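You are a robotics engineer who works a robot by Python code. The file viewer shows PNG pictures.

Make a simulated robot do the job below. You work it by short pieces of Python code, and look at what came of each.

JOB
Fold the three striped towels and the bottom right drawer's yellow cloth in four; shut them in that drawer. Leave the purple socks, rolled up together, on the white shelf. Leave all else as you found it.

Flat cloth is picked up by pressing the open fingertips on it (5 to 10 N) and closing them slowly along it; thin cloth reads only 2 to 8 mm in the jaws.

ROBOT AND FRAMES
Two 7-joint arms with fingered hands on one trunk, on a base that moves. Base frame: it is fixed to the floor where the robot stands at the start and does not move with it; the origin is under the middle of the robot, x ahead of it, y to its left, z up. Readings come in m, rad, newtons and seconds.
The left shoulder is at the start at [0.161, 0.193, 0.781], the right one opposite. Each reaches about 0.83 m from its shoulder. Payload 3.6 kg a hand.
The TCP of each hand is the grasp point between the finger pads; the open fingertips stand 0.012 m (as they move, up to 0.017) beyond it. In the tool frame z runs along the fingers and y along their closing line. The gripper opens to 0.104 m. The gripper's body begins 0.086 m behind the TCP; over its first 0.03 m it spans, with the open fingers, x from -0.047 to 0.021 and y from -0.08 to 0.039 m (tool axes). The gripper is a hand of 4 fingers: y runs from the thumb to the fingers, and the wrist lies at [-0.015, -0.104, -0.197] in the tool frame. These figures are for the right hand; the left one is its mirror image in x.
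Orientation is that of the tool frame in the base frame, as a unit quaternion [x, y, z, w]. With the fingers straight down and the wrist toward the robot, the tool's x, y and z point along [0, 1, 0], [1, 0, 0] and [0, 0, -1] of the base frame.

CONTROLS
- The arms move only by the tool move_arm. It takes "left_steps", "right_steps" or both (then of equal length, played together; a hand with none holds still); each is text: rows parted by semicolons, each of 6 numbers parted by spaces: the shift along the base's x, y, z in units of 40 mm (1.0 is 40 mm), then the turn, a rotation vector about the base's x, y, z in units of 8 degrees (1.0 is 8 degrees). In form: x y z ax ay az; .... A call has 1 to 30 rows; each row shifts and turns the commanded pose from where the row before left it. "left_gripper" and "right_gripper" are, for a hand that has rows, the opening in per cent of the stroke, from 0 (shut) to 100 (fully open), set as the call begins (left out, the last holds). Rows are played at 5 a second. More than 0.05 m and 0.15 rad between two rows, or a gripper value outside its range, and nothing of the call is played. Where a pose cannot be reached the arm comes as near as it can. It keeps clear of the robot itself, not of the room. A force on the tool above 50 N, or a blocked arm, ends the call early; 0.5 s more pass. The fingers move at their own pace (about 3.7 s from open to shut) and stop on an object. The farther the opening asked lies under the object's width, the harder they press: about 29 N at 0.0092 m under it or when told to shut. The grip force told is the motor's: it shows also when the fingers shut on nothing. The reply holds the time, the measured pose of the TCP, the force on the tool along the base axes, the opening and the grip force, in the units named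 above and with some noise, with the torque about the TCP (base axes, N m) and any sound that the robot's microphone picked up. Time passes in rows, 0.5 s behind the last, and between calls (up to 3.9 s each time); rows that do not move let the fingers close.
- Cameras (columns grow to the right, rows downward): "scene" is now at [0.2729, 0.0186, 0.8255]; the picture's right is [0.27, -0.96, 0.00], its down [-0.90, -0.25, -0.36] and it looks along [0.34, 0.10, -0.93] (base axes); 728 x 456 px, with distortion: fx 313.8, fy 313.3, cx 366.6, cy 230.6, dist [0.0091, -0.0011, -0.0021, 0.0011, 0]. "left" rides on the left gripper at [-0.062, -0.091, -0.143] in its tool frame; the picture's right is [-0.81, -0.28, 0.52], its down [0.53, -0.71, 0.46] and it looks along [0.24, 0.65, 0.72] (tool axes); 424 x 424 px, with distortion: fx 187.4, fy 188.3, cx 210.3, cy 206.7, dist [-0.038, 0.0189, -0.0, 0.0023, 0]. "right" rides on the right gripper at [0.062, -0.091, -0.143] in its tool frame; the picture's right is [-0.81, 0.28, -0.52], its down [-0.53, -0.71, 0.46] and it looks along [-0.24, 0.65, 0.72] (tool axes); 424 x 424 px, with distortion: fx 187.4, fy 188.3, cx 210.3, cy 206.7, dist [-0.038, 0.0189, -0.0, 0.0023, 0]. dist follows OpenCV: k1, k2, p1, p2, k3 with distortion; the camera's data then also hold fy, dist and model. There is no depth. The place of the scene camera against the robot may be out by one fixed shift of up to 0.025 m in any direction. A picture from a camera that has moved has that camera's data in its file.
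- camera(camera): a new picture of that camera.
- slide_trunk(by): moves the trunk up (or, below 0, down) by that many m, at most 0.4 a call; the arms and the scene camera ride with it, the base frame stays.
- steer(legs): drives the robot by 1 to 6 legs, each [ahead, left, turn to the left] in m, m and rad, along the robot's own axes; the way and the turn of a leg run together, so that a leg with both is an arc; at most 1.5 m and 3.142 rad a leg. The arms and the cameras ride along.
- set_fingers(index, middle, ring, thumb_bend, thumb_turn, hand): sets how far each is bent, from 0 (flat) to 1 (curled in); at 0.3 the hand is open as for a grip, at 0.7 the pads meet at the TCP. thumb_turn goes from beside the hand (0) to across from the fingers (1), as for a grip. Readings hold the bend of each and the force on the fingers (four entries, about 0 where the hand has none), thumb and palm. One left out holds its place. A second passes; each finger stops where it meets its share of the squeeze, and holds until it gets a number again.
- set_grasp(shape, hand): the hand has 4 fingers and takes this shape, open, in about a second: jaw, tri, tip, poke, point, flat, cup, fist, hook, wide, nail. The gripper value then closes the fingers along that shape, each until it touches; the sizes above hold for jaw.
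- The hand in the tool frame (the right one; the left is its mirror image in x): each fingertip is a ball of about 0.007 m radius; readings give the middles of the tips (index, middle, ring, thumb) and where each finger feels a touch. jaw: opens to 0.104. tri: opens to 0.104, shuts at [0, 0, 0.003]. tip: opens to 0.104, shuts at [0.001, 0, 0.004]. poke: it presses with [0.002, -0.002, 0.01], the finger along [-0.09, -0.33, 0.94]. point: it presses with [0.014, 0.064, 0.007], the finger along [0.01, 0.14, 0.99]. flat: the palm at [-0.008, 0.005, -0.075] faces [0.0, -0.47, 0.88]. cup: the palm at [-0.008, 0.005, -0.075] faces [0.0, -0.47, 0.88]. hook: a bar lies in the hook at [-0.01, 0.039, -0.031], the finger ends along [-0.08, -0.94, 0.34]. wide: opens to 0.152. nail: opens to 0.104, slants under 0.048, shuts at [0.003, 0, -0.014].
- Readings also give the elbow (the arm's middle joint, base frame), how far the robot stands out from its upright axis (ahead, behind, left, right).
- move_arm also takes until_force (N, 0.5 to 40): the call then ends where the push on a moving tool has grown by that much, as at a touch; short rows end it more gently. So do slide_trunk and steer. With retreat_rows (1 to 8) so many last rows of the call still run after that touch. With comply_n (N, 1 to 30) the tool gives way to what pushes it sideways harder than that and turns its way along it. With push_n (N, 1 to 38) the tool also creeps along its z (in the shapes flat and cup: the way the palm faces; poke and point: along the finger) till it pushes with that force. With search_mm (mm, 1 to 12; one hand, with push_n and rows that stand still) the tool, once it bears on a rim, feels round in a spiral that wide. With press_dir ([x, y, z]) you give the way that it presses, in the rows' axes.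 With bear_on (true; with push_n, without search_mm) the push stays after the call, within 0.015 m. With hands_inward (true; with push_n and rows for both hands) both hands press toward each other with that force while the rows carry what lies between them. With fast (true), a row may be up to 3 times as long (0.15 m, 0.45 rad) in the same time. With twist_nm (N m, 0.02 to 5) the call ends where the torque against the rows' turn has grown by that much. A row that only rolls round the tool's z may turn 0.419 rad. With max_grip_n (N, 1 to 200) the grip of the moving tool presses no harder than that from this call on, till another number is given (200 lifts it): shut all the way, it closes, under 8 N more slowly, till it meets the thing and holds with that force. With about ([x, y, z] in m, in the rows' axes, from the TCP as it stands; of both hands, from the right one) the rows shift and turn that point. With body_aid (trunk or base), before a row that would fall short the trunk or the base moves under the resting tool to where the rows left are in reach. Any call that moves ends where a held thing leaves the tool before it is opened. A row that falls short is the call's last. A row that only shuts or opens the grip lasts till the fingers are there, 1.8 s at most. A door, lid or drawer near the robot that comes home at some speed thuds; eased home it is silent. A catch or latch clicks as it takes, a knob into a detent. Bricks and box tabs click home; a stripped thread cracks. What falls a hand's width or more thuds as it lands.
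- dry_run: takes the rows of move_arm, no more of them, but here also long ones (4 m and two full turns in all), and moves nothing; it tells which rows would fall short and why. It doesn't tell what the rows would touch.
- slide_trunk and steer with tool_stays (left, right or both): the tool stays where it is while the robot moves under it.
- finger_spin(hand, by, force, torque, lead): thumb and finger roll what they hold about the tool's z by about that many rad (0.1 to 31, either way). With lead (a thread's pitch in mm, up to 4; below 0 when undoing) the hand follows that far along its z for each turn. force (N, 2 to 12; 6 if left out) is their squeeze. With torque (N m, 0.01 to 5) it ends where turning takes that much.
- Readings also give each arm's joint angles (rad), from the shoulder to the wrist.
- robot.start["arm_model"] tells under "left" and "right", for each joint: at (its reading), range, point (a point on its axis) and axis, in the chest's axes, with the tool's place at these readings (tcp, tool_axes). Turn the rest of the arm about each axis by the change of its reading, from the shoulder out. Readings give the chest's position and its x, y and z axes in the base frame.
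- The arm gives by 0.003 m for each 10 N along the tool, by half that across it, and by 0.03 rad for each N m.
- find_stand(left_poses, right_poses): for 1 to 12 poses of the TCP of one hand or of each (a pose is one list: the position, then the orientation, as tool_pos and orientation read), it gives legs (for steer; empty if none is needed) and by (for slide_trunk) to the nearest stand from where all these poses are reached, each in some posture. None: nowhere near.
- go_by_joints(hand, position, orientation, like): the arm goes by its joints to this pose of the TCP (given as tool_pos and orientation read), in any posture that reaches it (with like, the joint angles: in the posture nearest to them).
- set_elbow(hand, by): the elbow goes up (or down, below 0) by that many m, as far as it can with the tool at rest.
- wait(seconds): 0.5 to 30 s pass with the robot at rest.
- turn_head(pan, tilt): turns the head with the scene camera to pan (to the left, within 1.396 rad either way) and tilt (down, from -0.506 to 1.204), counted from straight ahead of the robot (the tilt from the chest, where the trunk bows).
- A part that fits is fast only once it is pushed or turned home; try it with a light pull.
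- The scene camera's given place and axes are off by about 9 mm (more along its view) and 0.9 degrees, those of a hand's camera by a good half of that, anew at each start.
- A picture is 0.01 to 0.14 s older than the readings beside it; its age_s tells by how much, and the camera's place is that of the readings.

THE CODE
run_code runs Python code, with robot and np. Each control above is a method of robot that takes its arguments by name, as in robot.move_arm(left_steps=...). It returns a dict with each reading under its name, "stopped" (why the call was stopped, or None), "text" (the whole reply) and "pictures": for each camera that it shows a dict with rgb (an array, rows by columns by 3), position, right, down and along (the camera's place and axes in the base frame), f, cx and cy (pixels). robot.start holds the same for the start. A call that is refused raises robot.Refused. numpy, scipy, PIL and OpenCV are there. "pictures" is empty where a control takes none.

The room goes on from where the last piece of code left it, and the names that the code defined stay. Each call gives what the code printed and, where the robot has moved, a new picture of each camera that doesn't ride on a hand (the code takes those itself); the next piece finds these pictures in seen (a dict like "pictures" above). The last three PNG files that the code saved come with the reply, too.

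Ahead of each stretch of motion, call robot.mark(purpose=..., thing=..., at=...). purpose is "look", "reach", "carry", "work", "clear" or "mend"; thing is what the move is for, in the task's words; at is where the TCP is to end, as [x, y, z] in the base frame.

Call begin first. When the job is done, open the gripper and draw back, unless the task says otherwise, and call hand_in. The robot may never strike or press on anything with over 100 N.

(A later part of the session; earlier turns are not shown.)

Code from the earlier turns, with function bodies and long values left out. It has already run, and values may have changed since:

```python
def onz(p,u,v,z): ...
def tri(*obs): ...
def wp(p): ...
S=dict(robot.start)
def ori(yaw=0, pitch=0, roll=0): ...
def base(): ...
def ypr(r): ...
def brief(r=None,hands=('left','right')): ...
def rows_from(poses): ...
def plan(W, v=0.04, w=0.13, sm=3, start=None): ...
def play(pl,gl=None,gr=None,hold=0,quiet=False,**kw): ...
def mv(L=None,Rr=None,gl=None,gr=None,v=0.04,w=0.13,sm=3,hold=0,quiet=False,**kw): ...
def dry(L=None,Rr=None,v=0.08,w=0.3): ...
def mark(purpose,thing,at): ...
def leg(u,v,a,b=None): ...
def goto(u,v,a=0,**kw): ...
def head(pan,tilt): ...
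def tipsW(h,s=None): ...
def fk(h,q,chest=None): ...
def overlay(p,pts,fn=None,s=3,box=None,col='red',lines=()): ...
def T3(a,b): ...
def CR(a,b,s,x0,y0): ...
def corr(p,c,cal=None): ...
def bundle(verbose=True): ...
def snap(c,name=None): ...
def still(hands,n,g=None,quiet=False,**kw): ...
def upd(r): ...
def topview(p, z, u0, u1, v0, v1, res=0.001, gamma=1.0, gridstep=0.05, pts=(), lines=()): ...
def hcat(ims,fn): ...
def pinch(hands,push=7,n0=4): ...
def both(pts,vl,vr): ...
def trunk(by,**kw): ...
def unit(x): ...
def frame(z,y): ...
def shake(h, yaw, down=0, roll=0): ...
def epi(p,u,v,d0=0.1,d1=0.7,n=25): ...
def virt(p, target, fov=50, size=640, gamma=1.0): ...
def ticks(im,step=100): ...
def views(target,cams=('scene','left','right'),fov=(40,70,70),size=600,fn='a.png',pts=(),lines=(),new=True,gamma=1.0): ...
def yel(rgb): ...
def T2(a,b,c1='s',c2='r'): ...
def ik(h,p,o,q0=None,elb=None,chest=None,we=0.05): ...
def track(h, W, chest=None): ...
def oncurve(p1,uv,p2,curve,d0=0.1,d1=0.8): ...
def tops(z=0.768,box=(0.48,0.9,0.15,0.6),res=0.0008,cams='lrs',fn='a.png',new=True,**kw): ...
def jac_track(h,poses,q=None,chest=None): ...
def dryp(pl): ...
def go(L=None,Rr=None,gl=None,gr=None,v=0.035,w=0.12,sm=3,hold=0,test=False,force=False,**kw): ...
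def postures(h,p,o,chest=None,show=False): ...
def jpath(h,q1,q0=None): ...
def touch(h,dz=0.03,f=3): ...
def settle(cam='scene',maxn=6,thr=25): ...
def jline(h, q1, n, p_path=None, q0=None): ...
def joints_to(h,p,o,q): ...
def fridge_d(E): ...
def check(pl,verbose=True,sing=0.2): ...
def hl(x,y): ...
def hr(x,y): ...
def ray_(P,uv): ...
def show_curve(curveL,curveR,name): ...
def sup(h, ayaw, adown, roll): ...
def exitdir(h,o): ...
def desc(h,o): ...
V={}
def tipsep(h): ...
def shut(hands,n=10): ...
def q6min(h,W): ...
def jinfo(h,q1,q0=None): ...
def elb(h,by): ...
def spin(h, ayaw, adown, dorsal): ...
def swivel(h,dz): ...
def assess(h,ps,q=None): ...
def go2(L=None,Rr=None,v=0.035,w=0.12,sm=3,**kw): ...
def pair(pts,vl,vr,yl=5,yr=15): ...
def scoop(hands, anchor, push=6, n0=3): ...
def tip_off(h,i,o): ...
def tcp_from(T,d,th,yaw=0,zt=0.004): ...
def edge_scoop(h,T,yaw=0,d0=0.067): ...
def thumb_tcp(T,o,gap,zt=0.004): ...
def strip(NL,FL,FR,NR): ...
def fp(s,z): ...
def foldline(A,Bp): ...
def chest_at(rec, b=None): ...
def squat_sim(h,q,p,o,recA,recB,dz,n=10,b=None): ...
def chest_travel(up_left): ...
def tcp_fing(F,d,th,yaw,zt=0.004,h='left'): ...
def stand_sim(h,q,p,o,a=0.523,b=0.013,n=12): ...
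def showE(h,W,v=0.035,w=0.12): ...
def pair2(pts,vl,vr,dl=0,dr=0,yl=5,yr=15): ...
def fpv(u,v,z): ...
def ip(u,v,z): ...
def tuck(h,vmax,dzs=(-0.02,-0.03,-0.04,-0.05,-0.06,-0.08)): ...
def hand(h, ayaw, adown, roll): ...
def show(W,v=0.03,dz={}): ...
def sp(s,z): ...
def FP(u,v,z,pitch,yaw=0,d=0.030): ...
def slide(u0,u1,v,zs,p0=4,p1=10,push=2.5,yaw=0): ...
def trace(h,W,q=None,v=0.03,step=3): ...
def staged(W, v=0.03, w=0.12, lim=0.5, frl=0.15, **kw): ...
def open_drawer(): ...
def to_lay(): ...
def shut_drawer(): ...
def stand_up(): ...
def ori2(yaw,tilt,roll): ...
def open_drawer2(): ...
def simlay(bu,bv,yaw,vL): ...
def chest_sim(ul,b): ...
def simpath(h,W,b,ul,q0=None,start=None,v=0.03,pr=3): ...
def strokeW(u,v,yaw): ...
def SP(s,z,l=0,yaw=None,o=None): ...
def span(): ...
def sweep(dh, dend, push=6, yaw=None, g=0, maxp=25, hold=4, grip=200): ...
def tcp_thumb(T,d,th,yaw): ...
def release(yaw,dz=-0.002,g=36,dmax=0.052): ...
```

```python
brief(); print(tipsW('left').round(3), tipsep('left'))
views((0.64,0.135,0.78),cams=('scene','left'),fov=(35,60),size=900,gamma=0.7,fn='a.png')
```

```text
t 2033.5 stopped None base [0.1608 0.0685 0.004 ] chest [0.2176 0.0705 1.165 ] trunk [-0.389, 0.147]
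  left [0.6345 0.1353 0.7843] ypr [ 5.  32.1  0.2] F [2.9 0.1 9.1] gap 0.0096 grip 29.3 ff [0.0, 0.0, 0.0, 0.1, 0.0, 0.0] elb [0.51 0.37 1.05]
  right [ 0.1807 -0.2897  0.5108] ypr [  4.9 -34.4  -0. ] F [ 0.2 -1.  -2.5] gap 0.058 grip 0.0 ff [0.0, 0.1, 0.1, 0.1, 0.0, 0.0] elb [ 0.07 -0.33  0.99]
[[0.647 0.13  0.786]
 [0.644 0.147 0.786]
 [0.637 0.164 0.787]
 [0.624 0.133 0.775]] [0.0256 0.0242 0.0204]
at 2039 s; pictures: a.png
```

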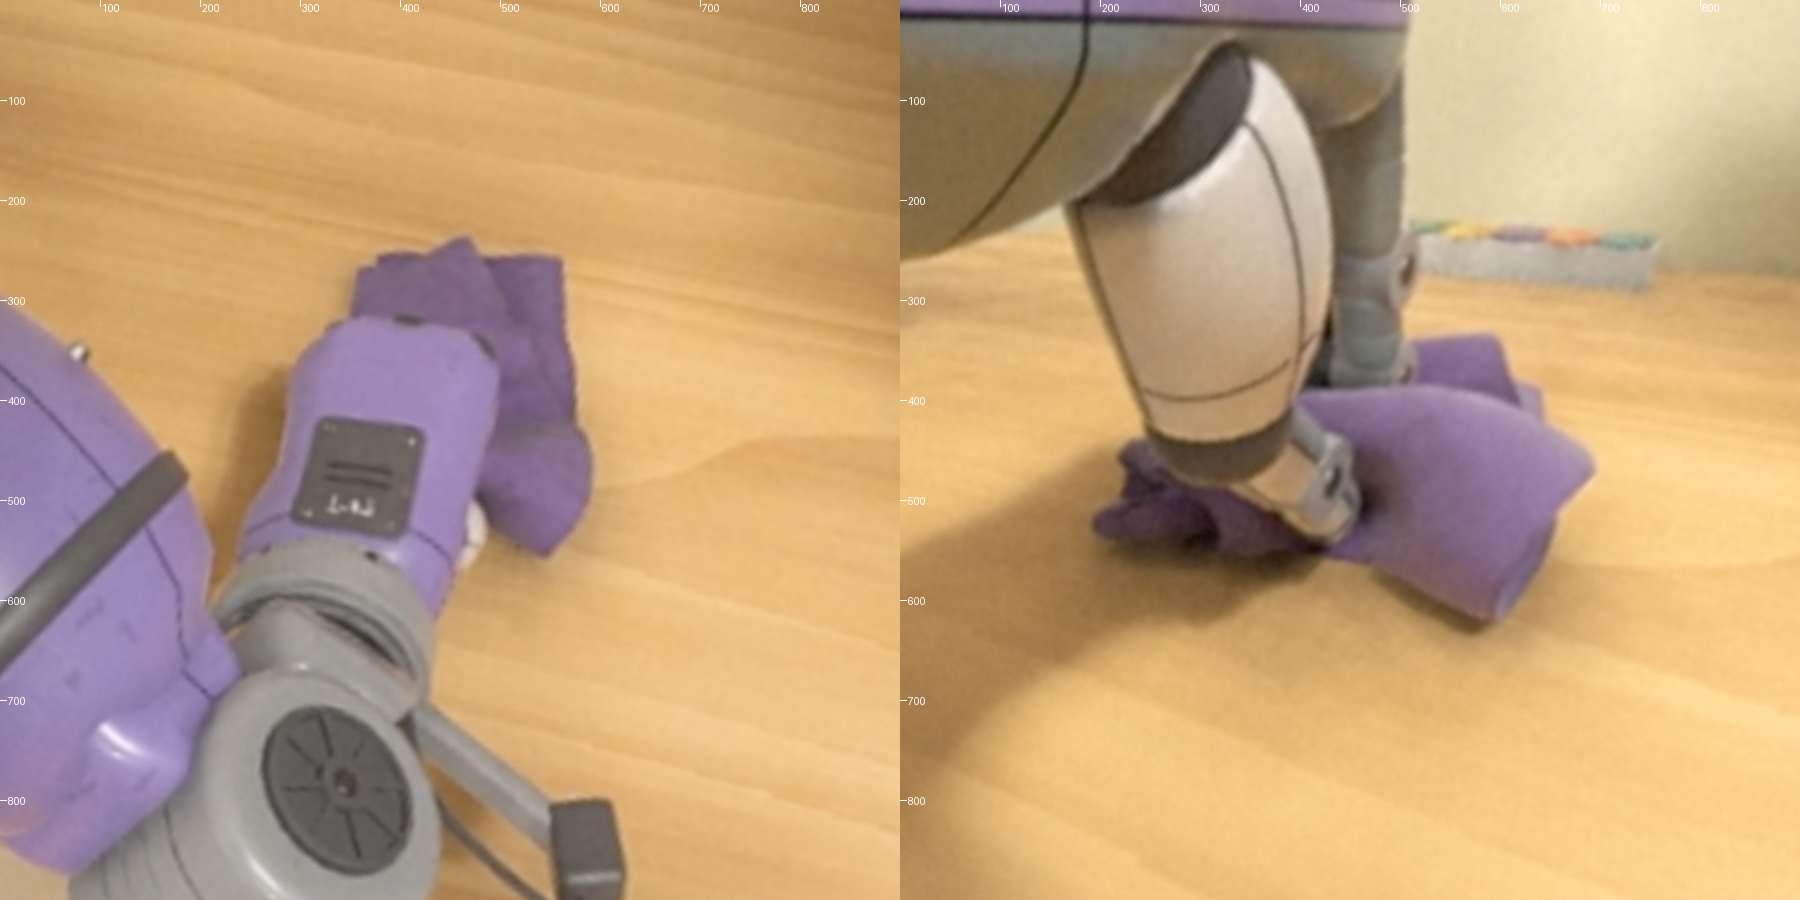

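```python
mark('work','purple socks (roll up, last turn)',(0.68,0.142,0.812))
W=[((0.628,0.135,0.800),ori(5,22)),((0.618,0.134,0.818),ori(6,6)),((0.612,0.133,0.830),ori(7,-8))]
W2=W+[((0.635,0.137,0.832),ori(9,-21)),((0.68,0.145,0.812),ori(10,-32))]
print(go(L=W2,test=True))
go(L=W,v=0.025,w=0.12)
print('leant' in S['text'], tipsep('left'))
views((0.64,0.135,0.79),cams=('scene','left'),fov=(35,65),size=900,gamma=0.7,fn='a.png')
```

```text
l q [ 1.98  0.47 -1.82  1.47  1.43 -1.24  1.22] |q6|>1.24 m j6 0.26 elb [0.52 0.38 1.12] vmax 0.41 zmin 1.05 
test True True
True
  l q [ 2.02  0.59 -1.91  2.12  0.81 -1.38  1.83] |q6|>1.38 m j6 0.26 elb [0.51 0.41 1.13] vmax 0.41 zmin 1.05 
t 2041.1 stopped None base [0.1608 0.0685 0.004 ] chest [0.2183 0.0704 1.1639] trunk [-0.389, 0.147]
  left [0.6111 0.1326 0.8266] ypr [ 7.1 -8.2 -0.1] F [ 0.2  0.5 -1. ] gap 0.0 grip 28.7 ff [0.1, 0.0, 0.0, 0.0, 0.0, 0.1] elb [0.51 0.42 1.11]
False [0.0221 0.02   0.013 ]
at 2042 s; pictures: scene, a.png
```

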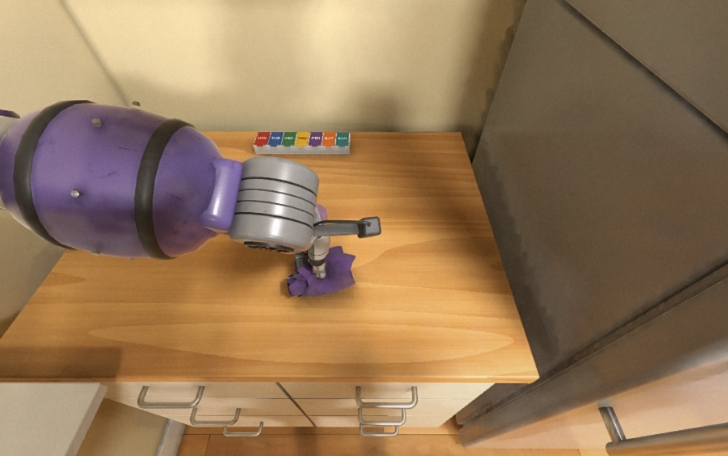

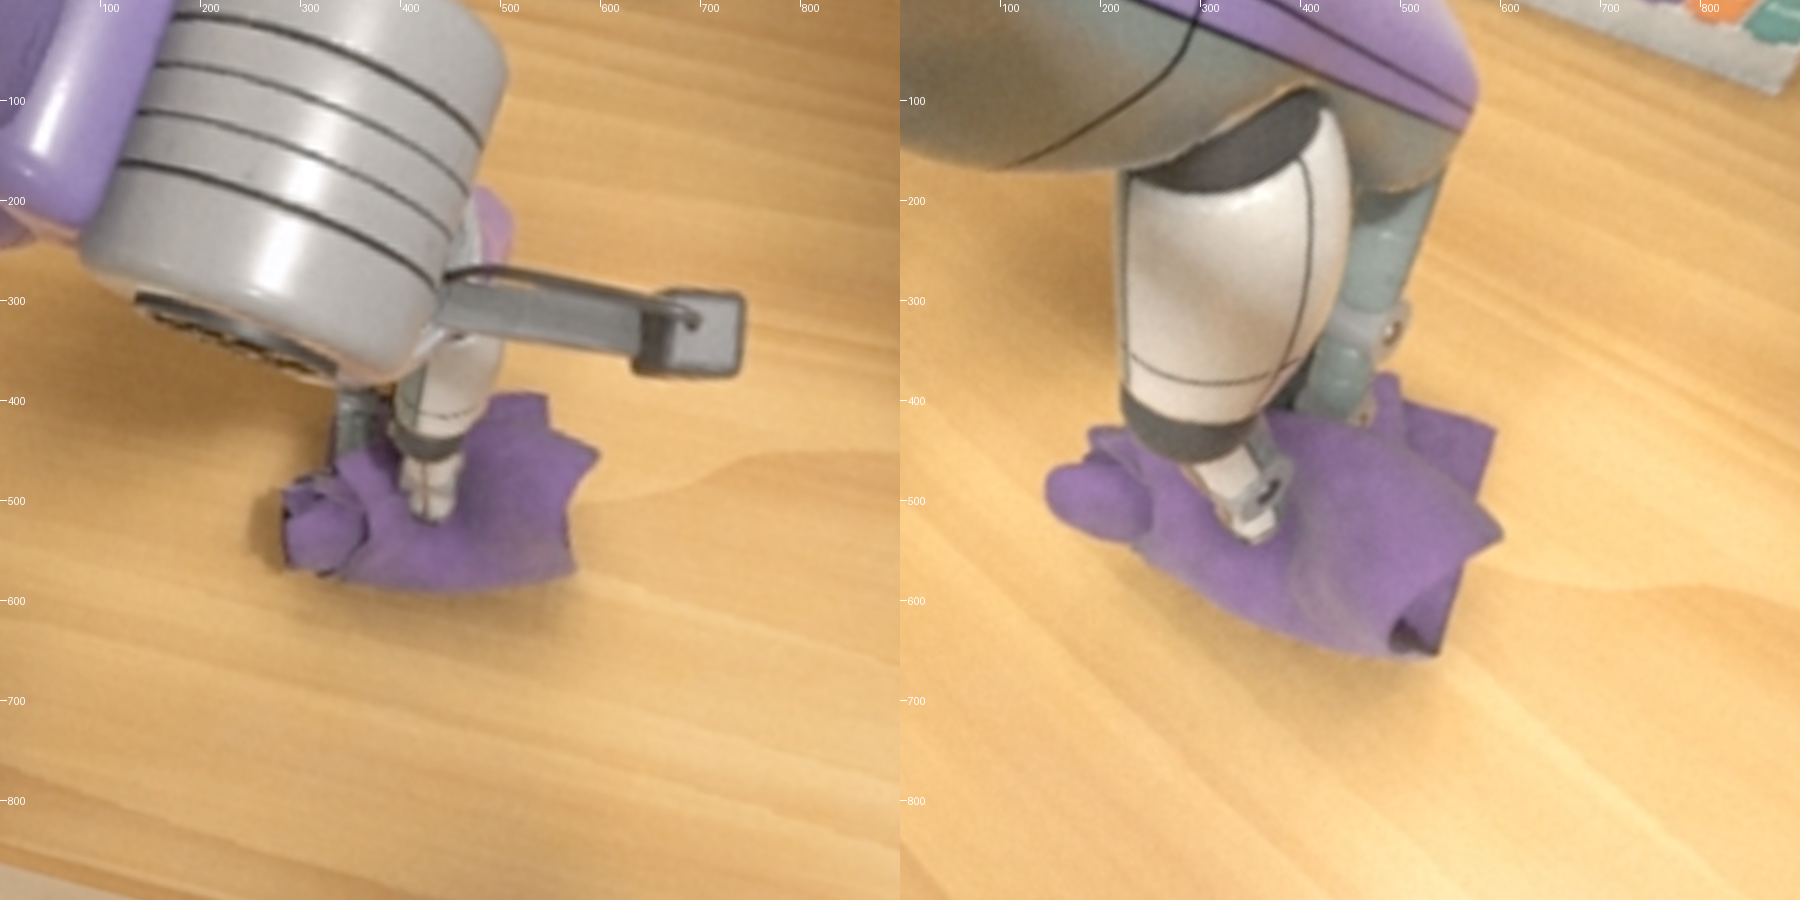

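```python
for a,b in [((547,395),(597,432)),((598,455),(603,538)),((576,570),(540,655)),((285,570),(150,500))]:
    print(tri((V['s'],*a),(V['l'],*b)))
print(onz(V['l'],490,372,0.77), onz(V['l'],597,432,0.765), onz(V['s'],547,395,0.765))
print(tipsW('left').round(3))
tops(0.768,(0.5,0.85,0.0,0.3),0.0005,cams='sl',fn='b.png',new=False)
```

```text
(array([0.6893, 0.1067, 0.7681]), [0.0005, 0.0005])
(array([0.6189, 0.0774, 0.838 ]), [0.0008, 0.0008])
(array([0.6075, 0.0782, 0.7783]), [0.0005, 0.0005])
(array([0.5656, 0.1746, 0.8148]), [0.0031, 0.0031])
[0.6861 0.1516 0.77  ] [0.6908 0.1072 0.765 ] [0.692  0.1072 0.765 ]
[[0.617 0.126 0.821]
 [0.613 0.143 0.821]
 [0.605 0.158 0.828]
 [0.595 0.13  0.825]]
at 2042 s; pictures: b.png
```

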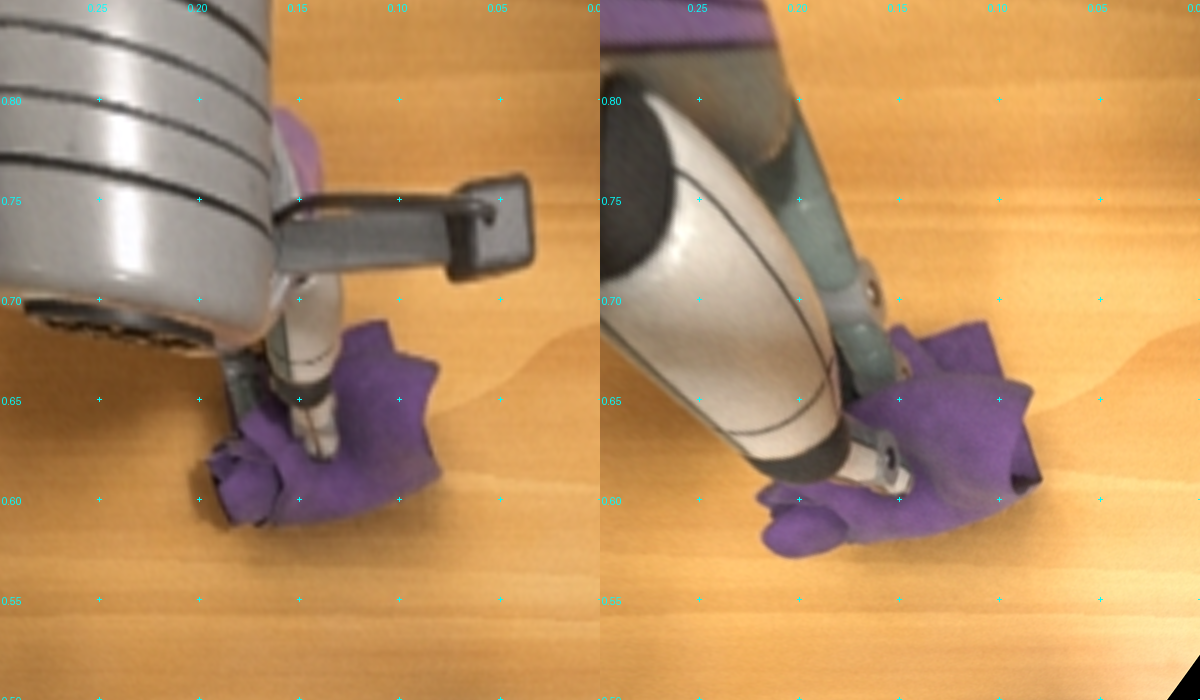

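```python
mark('work','purple socks (roll up, last turn)',(0.665,0.146,0.803))
W=[((0.622,0.135,0.823),ori(8,-17)),((0.645,0.141,0.815),ori(10,-27)),((0.665,0.146,0.805),ori(11,-34))]
go(L=W,v=0.02,w=0.1)
print('leant' in S['text'], tipsep('left'),tipsW('left').round(3))
views((0.65,0.135,0.785),cams=('scene','left'),fov=(30,60),size=900,gamma=0.7,fn='a.png')
```

```text
l q [ 1.92  0.5  -1.75  1.51  1.39 -1.29  1.24] |q6|>1.29 m j4 0.42 elb [0.52 0.39 1.1 ] vmax 0.42 zmin 1.10 
t 2043.8 stopped None base [0.1608 0.0685 0.004 ] chest [0.218  0.0705 1.165 ] trunk [-0.389, 0.147]
  left [0.6652 0.1461 0.8046] ypr [ 11.2 -34.    0. ] F [-0.6  0.9 -0.5] gap 0.0 grip 28.7 ff [0.1, 0.1, 0.1, 0.0, 0.1, 0.1] elb [0.52 0.39 1.1 ]
False [0.0216 0.0185 0.0129] [[0.668 0.14  0.798]
 [0.662 0.156 0.799]
 [0.658 0.172 0.808]
 [0.65  0.143 0.811]]
at 2044 s; pictures: scene, a.png
```

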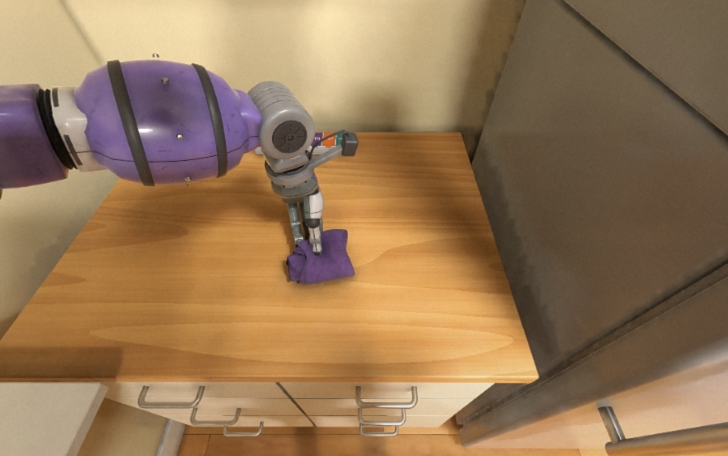

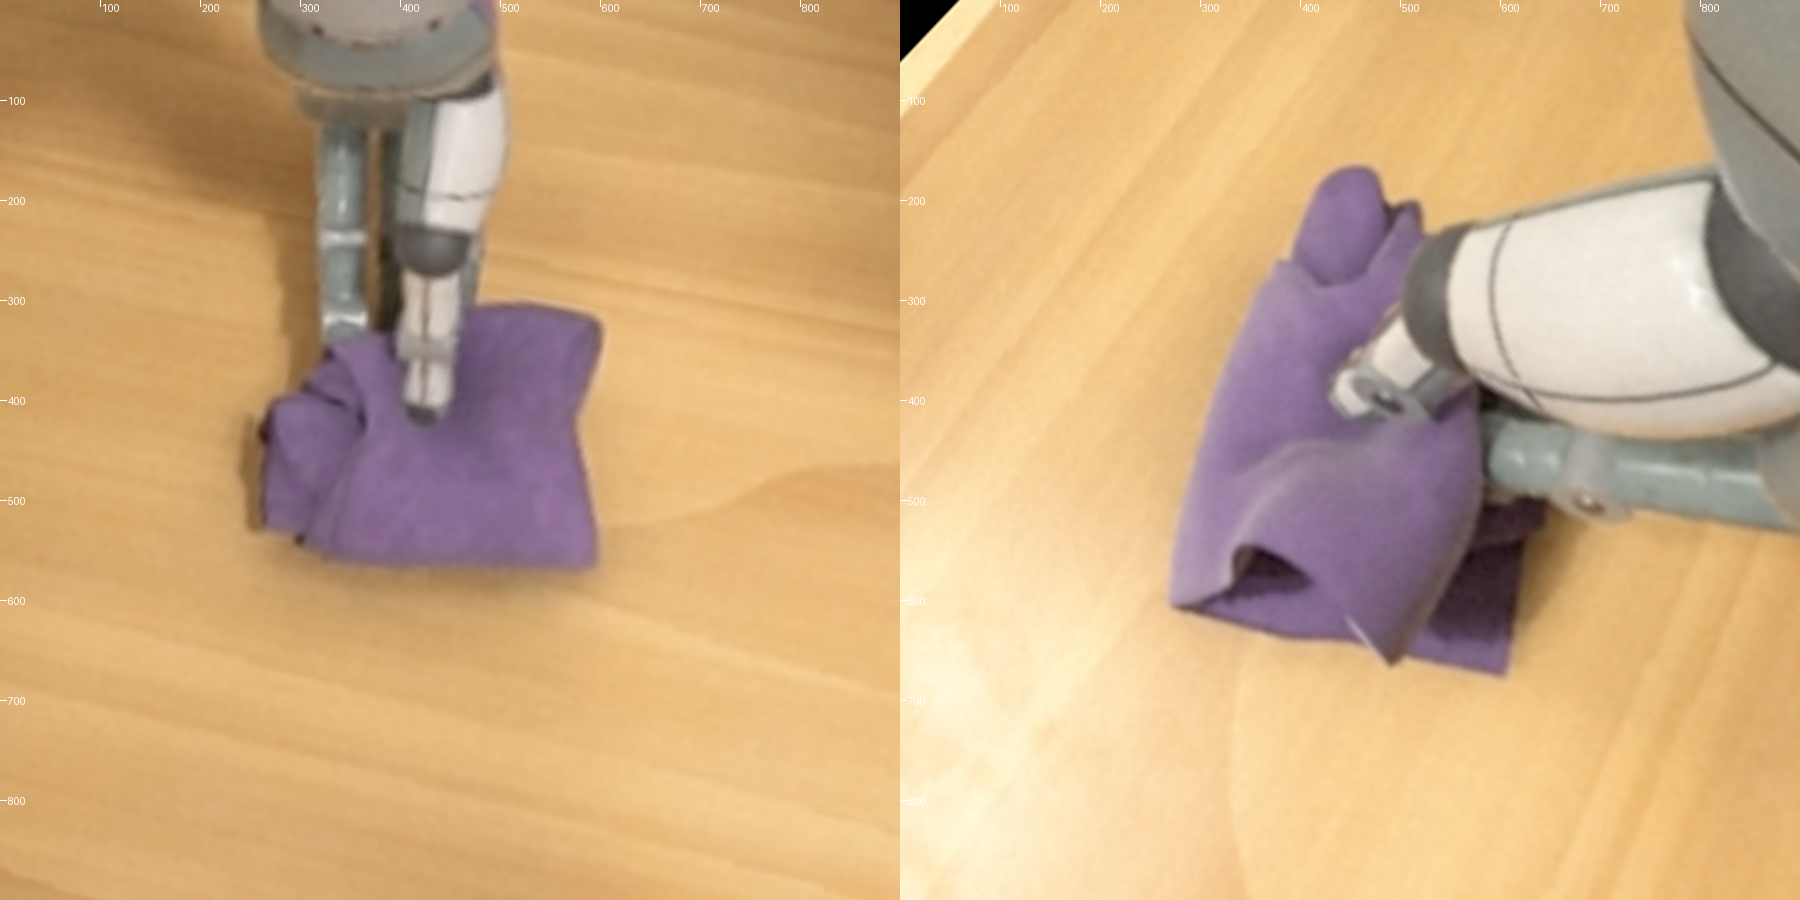

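```python
go(L=[((0.674,0.148,0.794),ori(11,-34))],v=0.012,w=0.1,until_force=4)
print(tipsW('left').round(3))
views((0.65,0.135,0.785),cams=('scene','left'),fov=(30,60),size=700,gamma=0.7,fn='b.png')
mark('clear','purple socks',(0.69,0.15,0.835))
release(11,dz=-0.003)
print('leant' in S['text'],tipsW('left').round(3))
views((0.65,0.135,0.785),cams=('scene','left'),fov=(30,60),size=900,gamma=0.7,fn='a.png')
```

```text
l q [ 1.89  0.48 -1.74  1.44  1.39 -1.28  1.2 ] |q6|>1.28 m j6 0.71 elb [0.52 0.38 1.1 ] vmax 0.39 zmin 1.10 
t 2048.6 stopped None base [0.1608 0.0685 0.004 ] chest [0.2178 0.0705 1.165 ] trunk [-0.389, 0.147]
  left [0.6741 0.1476 0.7952] ypr [ 10.5 -33.9   0.1] F [-1.2  0.8  1.8] gap 0.0 grip 28.9 ff [0.1, 0.0, 0.1, 0.1, 0.0, 0.0] elb [0.52 0.38 1.1 ]
[[0.677 0.141 0.788]
 [0.671 0.157 0.789]
 [0.667 0.173 0.798]
 [0.659 0.144 0.801]]
  l q [ 1.94  0.57 -1.91  1.98  0.46 -1.42  1.88] |q6|>1.22 m j4 0.53 elb [0.51 0.41 1.11] vmax 0.41 zmin 1.10 
t 2052.1 stopped None base [0.1608 0.0685 0.004 ] chest [0.2181 0.0705 1.1649] trunk [-0.389, 0.147]
  left [0.6985 0.1528 0.8318] ypr [11.1 10.  -0.3] F [ 0.7  0.3 -0.5] gap 0.0374 grip 0.1 ff [0.1, 0.0, 0.0, 0.1, 0.0, 0.1] elb [0.51 0.41 1.11]
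False [[0.726 0.153 0.833]
 [0.723 0.169 0.832]
 [0.718 0.185 0.835]
 [0.674 0.148 0.824]]
at 2053 s; pictures: scene, b.png, a.png
```

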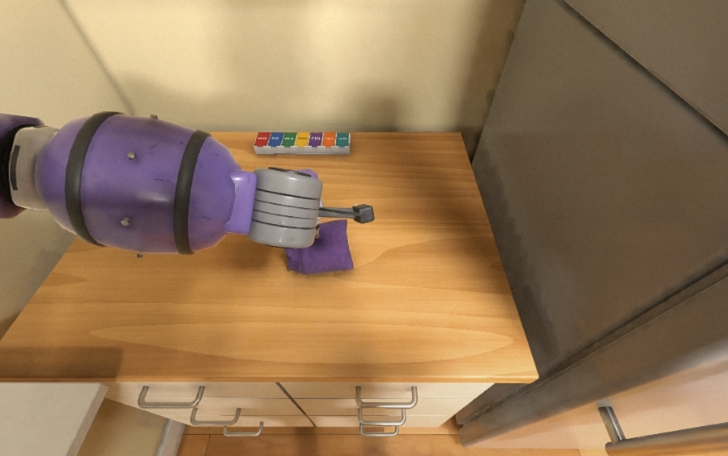

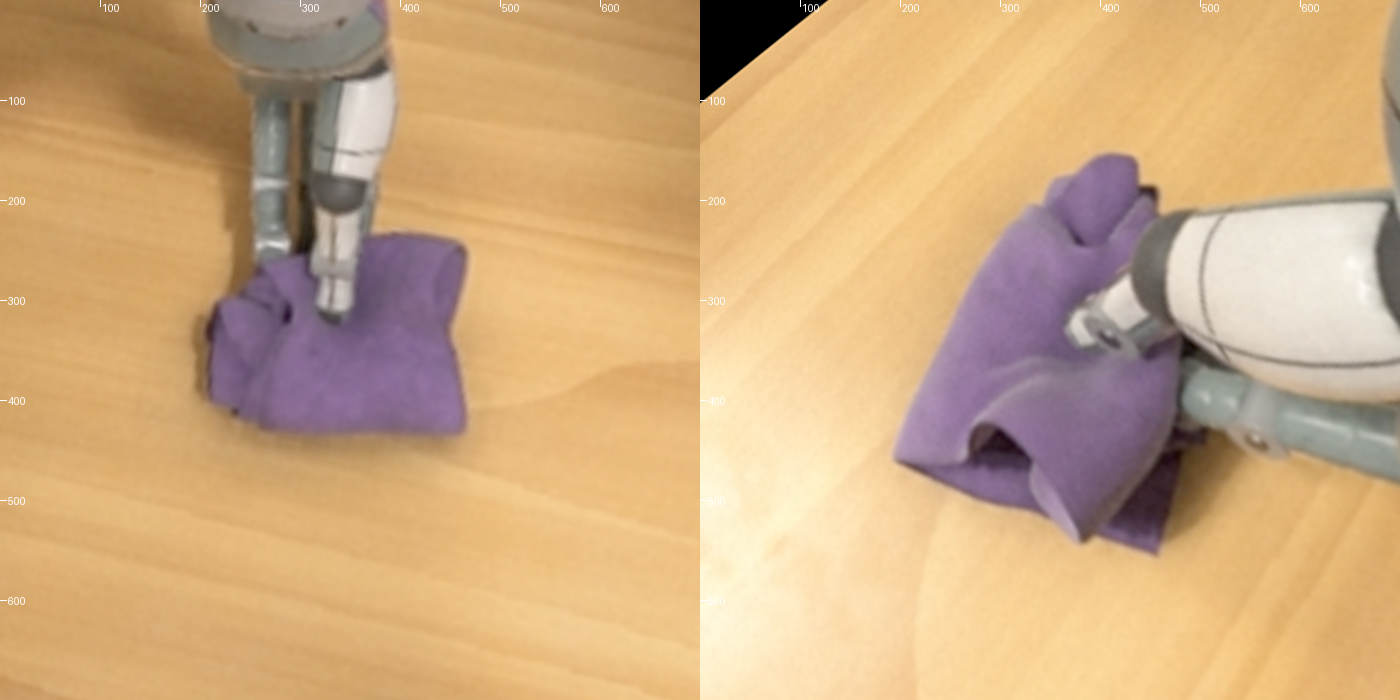

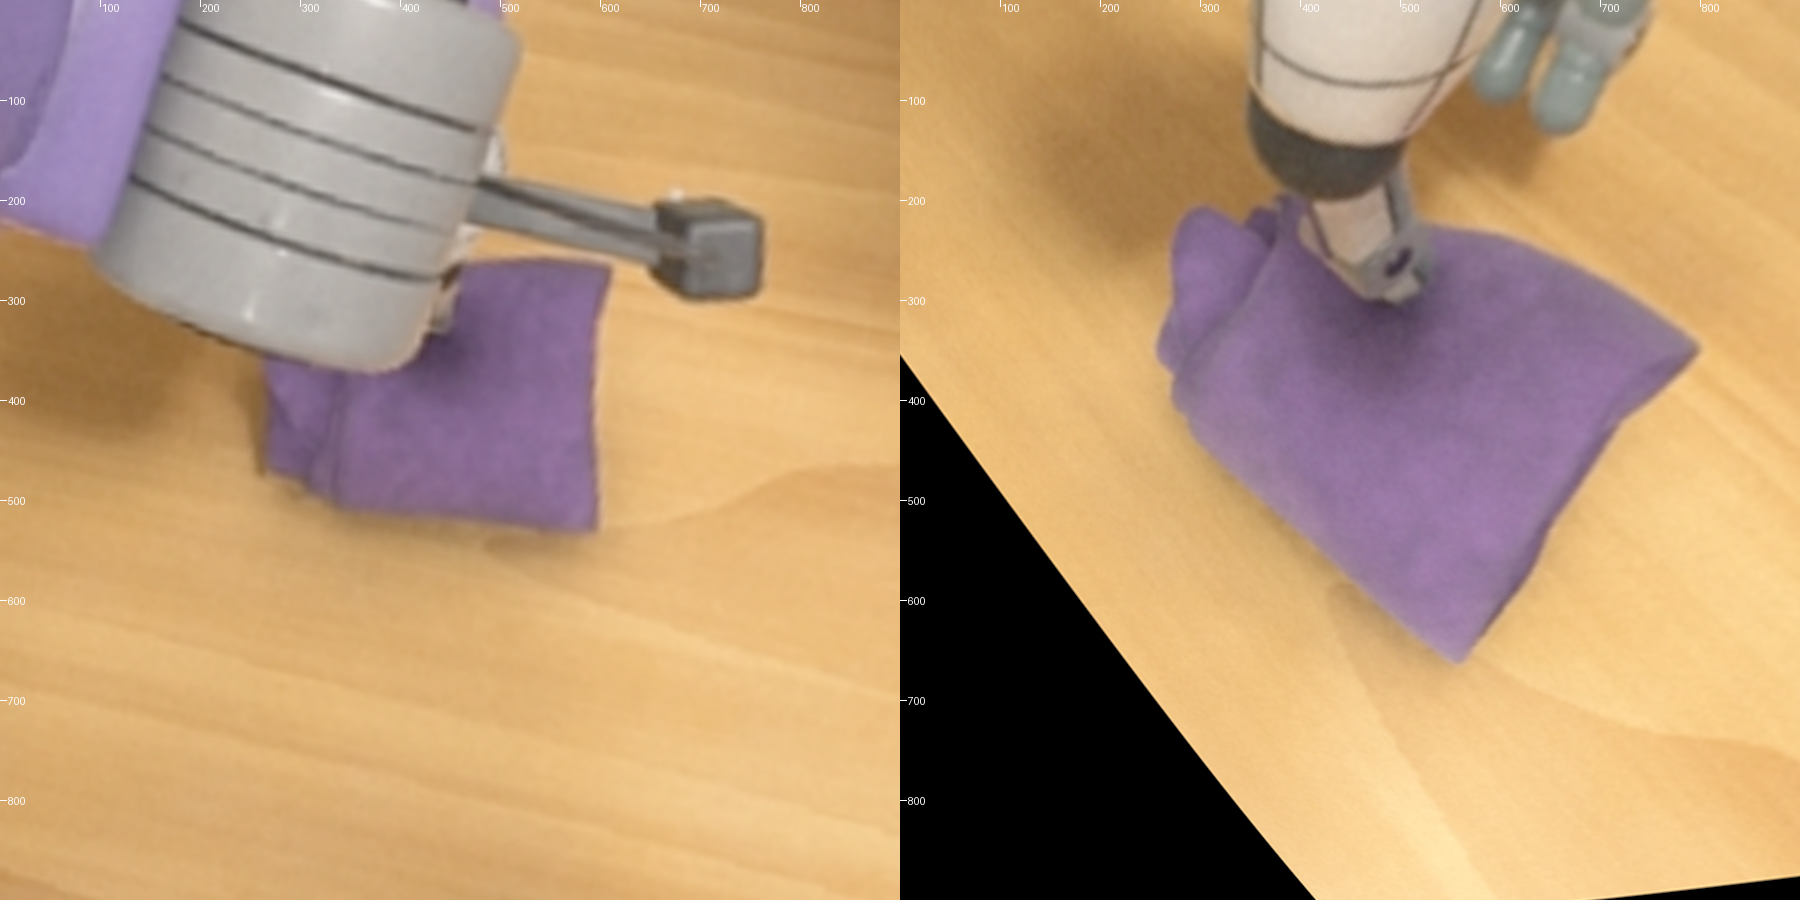

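```python
for a,b in [((610,268),(800,348)),((597,530),(560,662)),((340,505),(292,425)),((265,470),(258,355))]:
    print(tri((V['s'],*a),(V['l'],*b)))
tops(0.79,(0.55,0.8,0.02,0.27),0.0004,cams='sl',fn='b.png',new=False)
```

```text
(array([0.7223, 0.0971, 0.8039]), [0.0003, 0.0003])
(array([0.6391, 0.0826, 0.7724]), [0.0002, 0.0002])
(array([0.6246, 0.1659, 0.7802]), [0.0013, 0.0013])
(array([0.6314, 0.1926, 0.7779]), [0.0008, 0.0008])
at 2053 s; pictures: b.png
```

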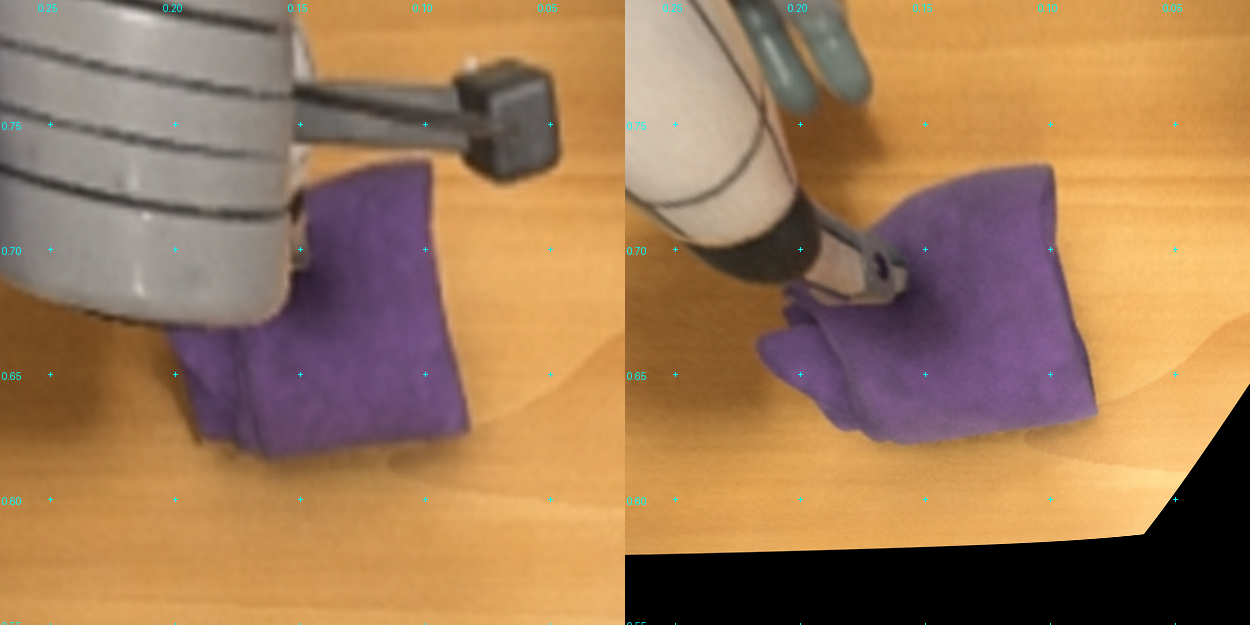

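```python
print(base(), S['left_joint angles'], S['stands out'])
q=np.array(S['left_joint angles']); p,o,pts=fk('left',q); print(np.round(pts,2))
G=[((0.671,0.140,0.83),ori(12,0)),((0.671,0.140,0.775),ori(12,0)),((0.66,0.15,0.88),ori(12,0))]
b0=(0.161,0.0685,0.0)
for tgt in [(0.34,0.49),(0.30,0.50),(0.36,0.50)]:
  for yaw,pit in [(45,5),(60,5),(75,5),(60,15),(45,15)]:
    print(tgt,yaw,pit,end=' ')
    W=G+[((0.56,0.42,0.91),ori(yaw*0.6,pit)),((tgt[0]+0.03,tgt[1],0.90),ori(yaw,pit)),((tgt[0],tgt[1],0.82),ori(yaw,pit))]
    simpath('left',W,b0,0.147)
```

```text
[0.1608 0.0685 0.004 ] [1.946, 0.569, -1.915, 1.984, 0.463, -1.421, 1.887] [0.59, 0.26, 0.41, 0.47]
[[0.24 0.2  1.16]
 [0.24 0.26 1.16]
 [0.31 0.31 1.14]
 [0.51 0.41 1.11]
 [0.54 0.33 1.07]
 [0.56 0.14 1.01]
 [0.6  0.15 0.97]]
(0.34, 0.49) 45 5 left err 0.057 |q6| 0.45..1.49 m j2 0.02 q [ 2.05  2.54 -2.37  2.48  0.07 -0.69  1.41] elb [-0.01  0.45  1.14] vmax 0.57 zmin 1.09 fr 0.36
(0.34, 0.49) 60 5 left err 0.068 |q6| 0.82..1.58 m j4 0.03 q [ 2.15  2.46 -2.43  2.48  0.09 -0.97  1.61] elb [0.01 0.47 1.12] vmax 0.57 zmin 1.09 fr 0.36
(0.34, 0.49) 75 5 left err 0.069 |q6| 1.35..1.84 m j3 0.00 q [ 2.18  2.07 -2.48  2.47  0.26 -1.46  2.06] elb [0.1  0.54 1.12] vmax 0.57 zmin 1.09 fr 0.36
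(0.34, 0.49) 60 15 left err 0.086 |q6| 0.79..1.60 m j2 0.00 q [ 2.31  2.57 -2.55  2.5  -0.24 -0.82  1.48] elb [-0.02  0.44  1.12] vmax 0.57 zmin 1.08 fr 0.36
(0.34, 0.49) 45 15 left err 0.071 |q6| 0.39..1.52 m j2 0.00 q [ 2.17  2.57 -2.57  2.48 -0.44 -0.58  1.59] elb [-0.02  0.44  1.14] vmax 0.57 zmin 1.07 fr 0.36
(0.3, 0.5) 45 5 left err 0.054 |q6| 0.31..1.49 m j2 0.00 q [ 1.82  2.57 -2.38  2.49 -0.22 -0.59  1.72] elb [-0.02  0.45  1.19] vmax 0.57 zmin 1.09 fr 0.36
(0.3, 0.5) 60 5 left err 0.067 |q6| 0.47..1.55 m j2 0.00 q [ 1.97  2.57 -2.42  2.5  -0.08 -0.79  1.72] elb [-0.02  0.45  1.17] vmax 0.57 zmin 1.09 fr 0.36
(0.3, 0.5) 75 5 left err 0.076 |q6| 0.85..1.80 m j3 0.01 q [ 1.99  2.39 -2.43  2.48  0.04 -1.1   1.98] elb [0.02 0.49 1.16] vmax 0.57 zmin 1.09 fr 0.36
(0.3, 0.5) 60 15 left err 0.082 |q6| 0.52..1.60 m j2 0.00 q [ 2.12  2.57 -2.57  2.51 -0.46 -0.69  1.72] elb [-0.02  0.44  1.16] vmax 0.57 zmin 1.08 fr 0.36
(0.3, 0.5) 45 15 left err 0.074 |q6| 0.32..1.52 m j2 0.00 q [ 1.86  2.57 -2.57  2.48 -0.87 -0.68  2.13] elb [-0.02  0.44  1.15] vmax 0.57 zmin 1.07 fr 0.36
(0.36, 0.5) 45 5 left err 0.044 |q6| 0.69..1.49 m j4 0.02 q [ 2.04  2.41 -2.34  2.5   0.08 -0.82  1.51] elb [0.01 0.48 1.15] vmax 0.57 zmin 1.09 fr 0.36
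(0.36, 0.5) 60 5 left err 0.052 |q6| 1.09..1.56 m j4 0.01 q [ 2.16  2.32 -2.41  2.5   0.13 -1.13  1.69] elb [0.04 0.5  1.12] vmax 0.57 zmin 1.09 fr 0.36
(0.36, 0.5) 75 5 left err 0.051 |q6| 1.35..1.85 m j4 0.03 q [ 2.24  2.05 -2.48  2.49  0.27 -1.53  2.05] elb [0.11 0.55 1.11] vmax 0.57 zmin 1.09 fr 0.36
(0.36, 0.5) 60 15 left err 0.072 |q6| 1.05..1.60 m j2 0.00 q [ 2.32  2.57 -2.56  2.51 -0.19 -1.05  1.58] elb [-0.01  0.44  1.07] vmax 0.57 zmin 1.06 fr 0.36
(0.36, 0.5) 45 15 left err 0.061 |q6| 0.57..1.52 m j2 0.00 q [ 2.18  2.57 -2.55  2.49 -0.34 -0.75  1.57] elb [-0.02  0.44  1.11] vmax 0.57 zmin 1.07 fr 0.36
at 2053 s; pictures: none, as the robot has not moved
```

```python
for tgt in [(0.62,0.44),(0.58,0.44),(0.66,0.44),(0.62,0.50),(0.66,0.50)]:
  for yaw,pit in [(20,0),(35,0),(50,0),(35,15),(50,15)]:
    print(tgt,yaw,pit,end=' ')
    W=G+[((tgt[0],tgt[1],0.91),ori(yaw,pit)),((tgt[0],tgt[1],0.82),ori(yaw,pit))]
    simpath('left',W,b0,0.147)
```

```text
(0.62, 0.44) 20 0 left err 0.000 |q6| 0.93..1.47 m j4 0.25 q [ 2.02  1.44 -2.01  2.08  0.6  -0.93  1.42] elb [0.3  0.57 1.14] vmax 0.57 zmin 1.09 fr 0.36
(0.62, 0.44) 35 0 left err 0.000 |q6| 1.15..1.47 m j4 0.26 q [ 2.    1.36 -1.98  2.1   0.59 -1.15  1.7 ] elb [0.32 0.56 1.14] vmax 0.57 zmin 1.09 fr 0.36
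(0.62, 0.44) 50 0 left err 0.000 |q6| 1.35..1.53 m j4 0.28 q [ 1.97  1.28 -1.94  2.07  0.65 -1.35  1.93] elb [0.35 0.55 1.13] vmax 0.56 zmin 1.09 fr 0.36
(0.62, 0.44) 35 15 left err 0.000 |q6| 1.29..1.51 m j4 0.16 q [ 1.93  1.34 -2.08  2.2   0.17 -1.29  1.98] elb [0.33 0.56 1.13] vmax 0.57 zmin 1.09 fr 0.36
(0.62, 0.44) 50 15 left err 0.000 |q6| 1.35..1.66 m j4 0.20 q [ 1.93  1.2  -2.04  2.16  0.33 -1.55  2.16] elb [0.37 0.54 1.12] vmax 0.55 zmin 1.09 fr 0.36
(0.58, 0.44) 20 0 left err 0.000 |q6| 0.95..1.47 m j4 0.16 q [ 2.04  1.55 -2.06  2.21  0.53 -0.95  1.44] elb [0.26 0.57 1.14] vmax 0.57 zmin 1.09 fr 0.36
(0.58, 0.44) 35 0 left err 0.000 |q6| 1.18..1.48 m j4 0.15 q [ 2.    1.47 -2.02  2.23  0.52 -1.18  1.73] elb [0.29 0.57 1.14] vmax 0.57 zmin 1.09 fr 0.36
(0.58, 0.44) 50 0 left err 0.000 |q6| 1.35..1.57 m j4 0.17 q [ 1.97  1.37 -1.98  2.21  0.59 -1.38  1.97] elb [0.32 0.56 1.14] vmax 0.57 zmin 1.09 fr 0.36
(0.58, 0.44) 35 15 left err 0.000 |q6| 1.33..1.54 m j4 0.04 q [ 1.93  1.43 -2.14  2.32  0.09 -1.33  2.  ] elb [0.3  0.57 1.13] vmax 0.57 zmin 1.09 fr 0.36
(0.58, 0.44) 50 15 left err 0.000 |q6| 1.35..1.71 m j4 0.08 q [ 1.91  1.28 -2.09  2.28  0.26 -1.6   2.2 ] elb [0.34 0.55 1.12] vmax 0.56 zmin 1.09 fr 0.36
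(0.66, 0.44) 20 0 left err 0.000 |q6| 0.91..1.47 m j4 0.33 q [ 2.01  1.33 -1.96  1.94  0.68 -0.91  1.39] elb [0.33 0.56 1.14] vmax 0.56 zmin 1.09 fr 0.36
(0.66, 0.44) 35 0 left err 0.000 |q6| 1.12..1.47 m j4 0.34 q [ 1.99  1.26 -1.94  1.95  0.66 -1.12  1.66] elb [0.35 0.55 1.14] vmax 0.56 zmin 1.09 fr 0.36
(0.66, 0.44) 50 0 left err 0.000 |q6| 1.32..1.50 m j4 0.36 q [ 1.97  1.18 -1.91  1.92  0.71 -1.32  1.88] elb [0.38 0.54 1.13] vmax 0.55 zmin 1.09 fr 0.36
(0.66, 0.44) 35 15 left err 0.000 |q6| 1.25..1.49 m j4 0.26 q [ 1.94  1.25 -2.03  2.07  0.24 -1.25  1.94] elb [0.35 0.55 1.13] vmax 0.56 zmin 1.09 fr 0.36
(0.66, 0.44) 50 15 left err 0.000 |q6| 1.35..1.61 m j4 0.30 q [ 1.93  1.12 -2.    2.02  0.39 -1.49  2.11] elb [0.39 0.53 1.12] vmax 0.54 zmin 1.09 fr 0.36
(0.62, 0.5) 20 0 left err 0.000 |q6| 0.78..1.47 m j4 0.27 q [ 2.05  1.53 -2.02  1.95  0.71 -0.78  1.22] elb [0.27 0.57 1.14] vmax 0.57 zmin 1.09 fr 0.36
(0.62, 0.5) 35 0 left err 0.000 |q6| 1.00..1.47 m j4 0.27 q [ 2.02  1.47 -1.99  1.98  0.64 -1.    1.53] elb [0.29 0.57 1.14] vmax 0.57 zmin 1.09 fr 0.36
(0.62, 0.5) 50 0 left err 0.000 |q6| 1.21..1.49 m j4 0.29 q [ 2.    1.39 -1.96  1.98  0.66 -1.21  1.78] elb [0.31 0.56 1.14] vmax 0.57 zmin 1.09 fr 0.36
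(0.62, 0.5) 35 15 left err 0.000 |q6| 1.09..1.48 m j4 0.19 q [ 1.97  1.47 -2.09  2.1   0.16 -1.09  1.88] elb [0.29 0.57 1.14] vmax 0.57 zmin 1.09 fr 0.36
(0.62, 0.5) 50 15 left err 0.000 |q6| 1.35..1.56 m j4 0.22 q [ 1.95  1.35 -2.05  2.08  0.3  -1.37  2.05] elb [0.32 0.56 1.13] vmax 0.57 zmin 1.09 fr 0.36
(0.66, 0.5) 20 0 left err 0.000 |q6| 0.77..1.47 m j4 0.33 q [ 2.03  1.41 -1.98  1.82  0.78 -0.77  1.19] elb [0.31 0.56 1.14] vmax 0.57 zmin 1.09 fr 0.36
(0.66, 0.5) 35 0 left err 0.000 |q6| 0.98..1.47 m j4 0.34 q [ 2.01  1.35 -1.95  1.84  0.71 -0.98  1.5 ] elb [0.33 0.56 1.14] vmax 0.57 zmin 1.09 fr 0.36
(0.66, 0.5) 50 0 left err 0.000 |q6| 1.18..1.48 m j4 0.35 q [ 1.99  1.28 -1.93  1.83  0.72 -1.18  1.75] elb [0.35 0.55 1.14] vmax 0.56 zmin 1.09 fr 0.36
(0.66, 0.5) 35 15 left err 0.000 |q6| 1.06..1.47 m j4 0.28 q [ 1.96  1.37 -2.04  1.98  0.24 -1.06  1.86] elb [0.32 0.56 1.13] vmax 0.57 zmin 1.09 fr 0.36
(0.66, 0.5) 50 15 left err 0.000 |q6| 1.33..1.52 m j4 0.30 q [ 1.95  1.25 -2.01  1.95  0.36 -1.33  2.02] elb [0.35 0.55 1.13] vmax 0.56 zmin 1.09 fr 0.36
at 2053 s; pictures: none, as the robot has not moved
```

```python
mark('reach','rolled purple socks',(0.671,0.140,0.775))
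go(L=[((0.672,0.141,0.832),ori(12,3)),((0.671,0.140,0.812),ori(12,0))],gl=100,v=[0.003,0.007],w=0.03)
print('leant' in S['text'],tipsW('left').round(3))
T=tipsW('left'); pts=[(t[0],t[1],0.769) for t in T]
views((0.665,0.14,0.785),cams=('scene','left'),fov=(30,70),size=900,gamma=0.7,fn='a.png',pts=pts)
```

```text
l q [ 1.92  0.55 -1.88  1.96  0.64 -1.4   1.84] |q6|>1.40 m j4 0.50 elb [0.51 0.4  1.1 ] vmax 0.41 zmin 1.10 
t 2055.9 stopped None base [0.1608 0.0685 0.004 ] chest [0.2181 0.0706 1.1644] trunk [-0.389, 0.147]
  left [0.6713 0.1406 0.8118] ypr [12.3  0.2  0.4] F [ 0.7  0.7 -0.5] gap 0.0972 grip 0.0 ff [0.0, 0.1, 0.0, 0.0, 0.0, 0.0] elb [0.51 0.4  1.1 ]
False [[0.73  0.147 0.809]
 [0.726 0.164 0.808]
 [0.723 0.18  0.812]
 [0.613 0.128 0.811]]
at 2056 s; pictures: scene, a.png
```

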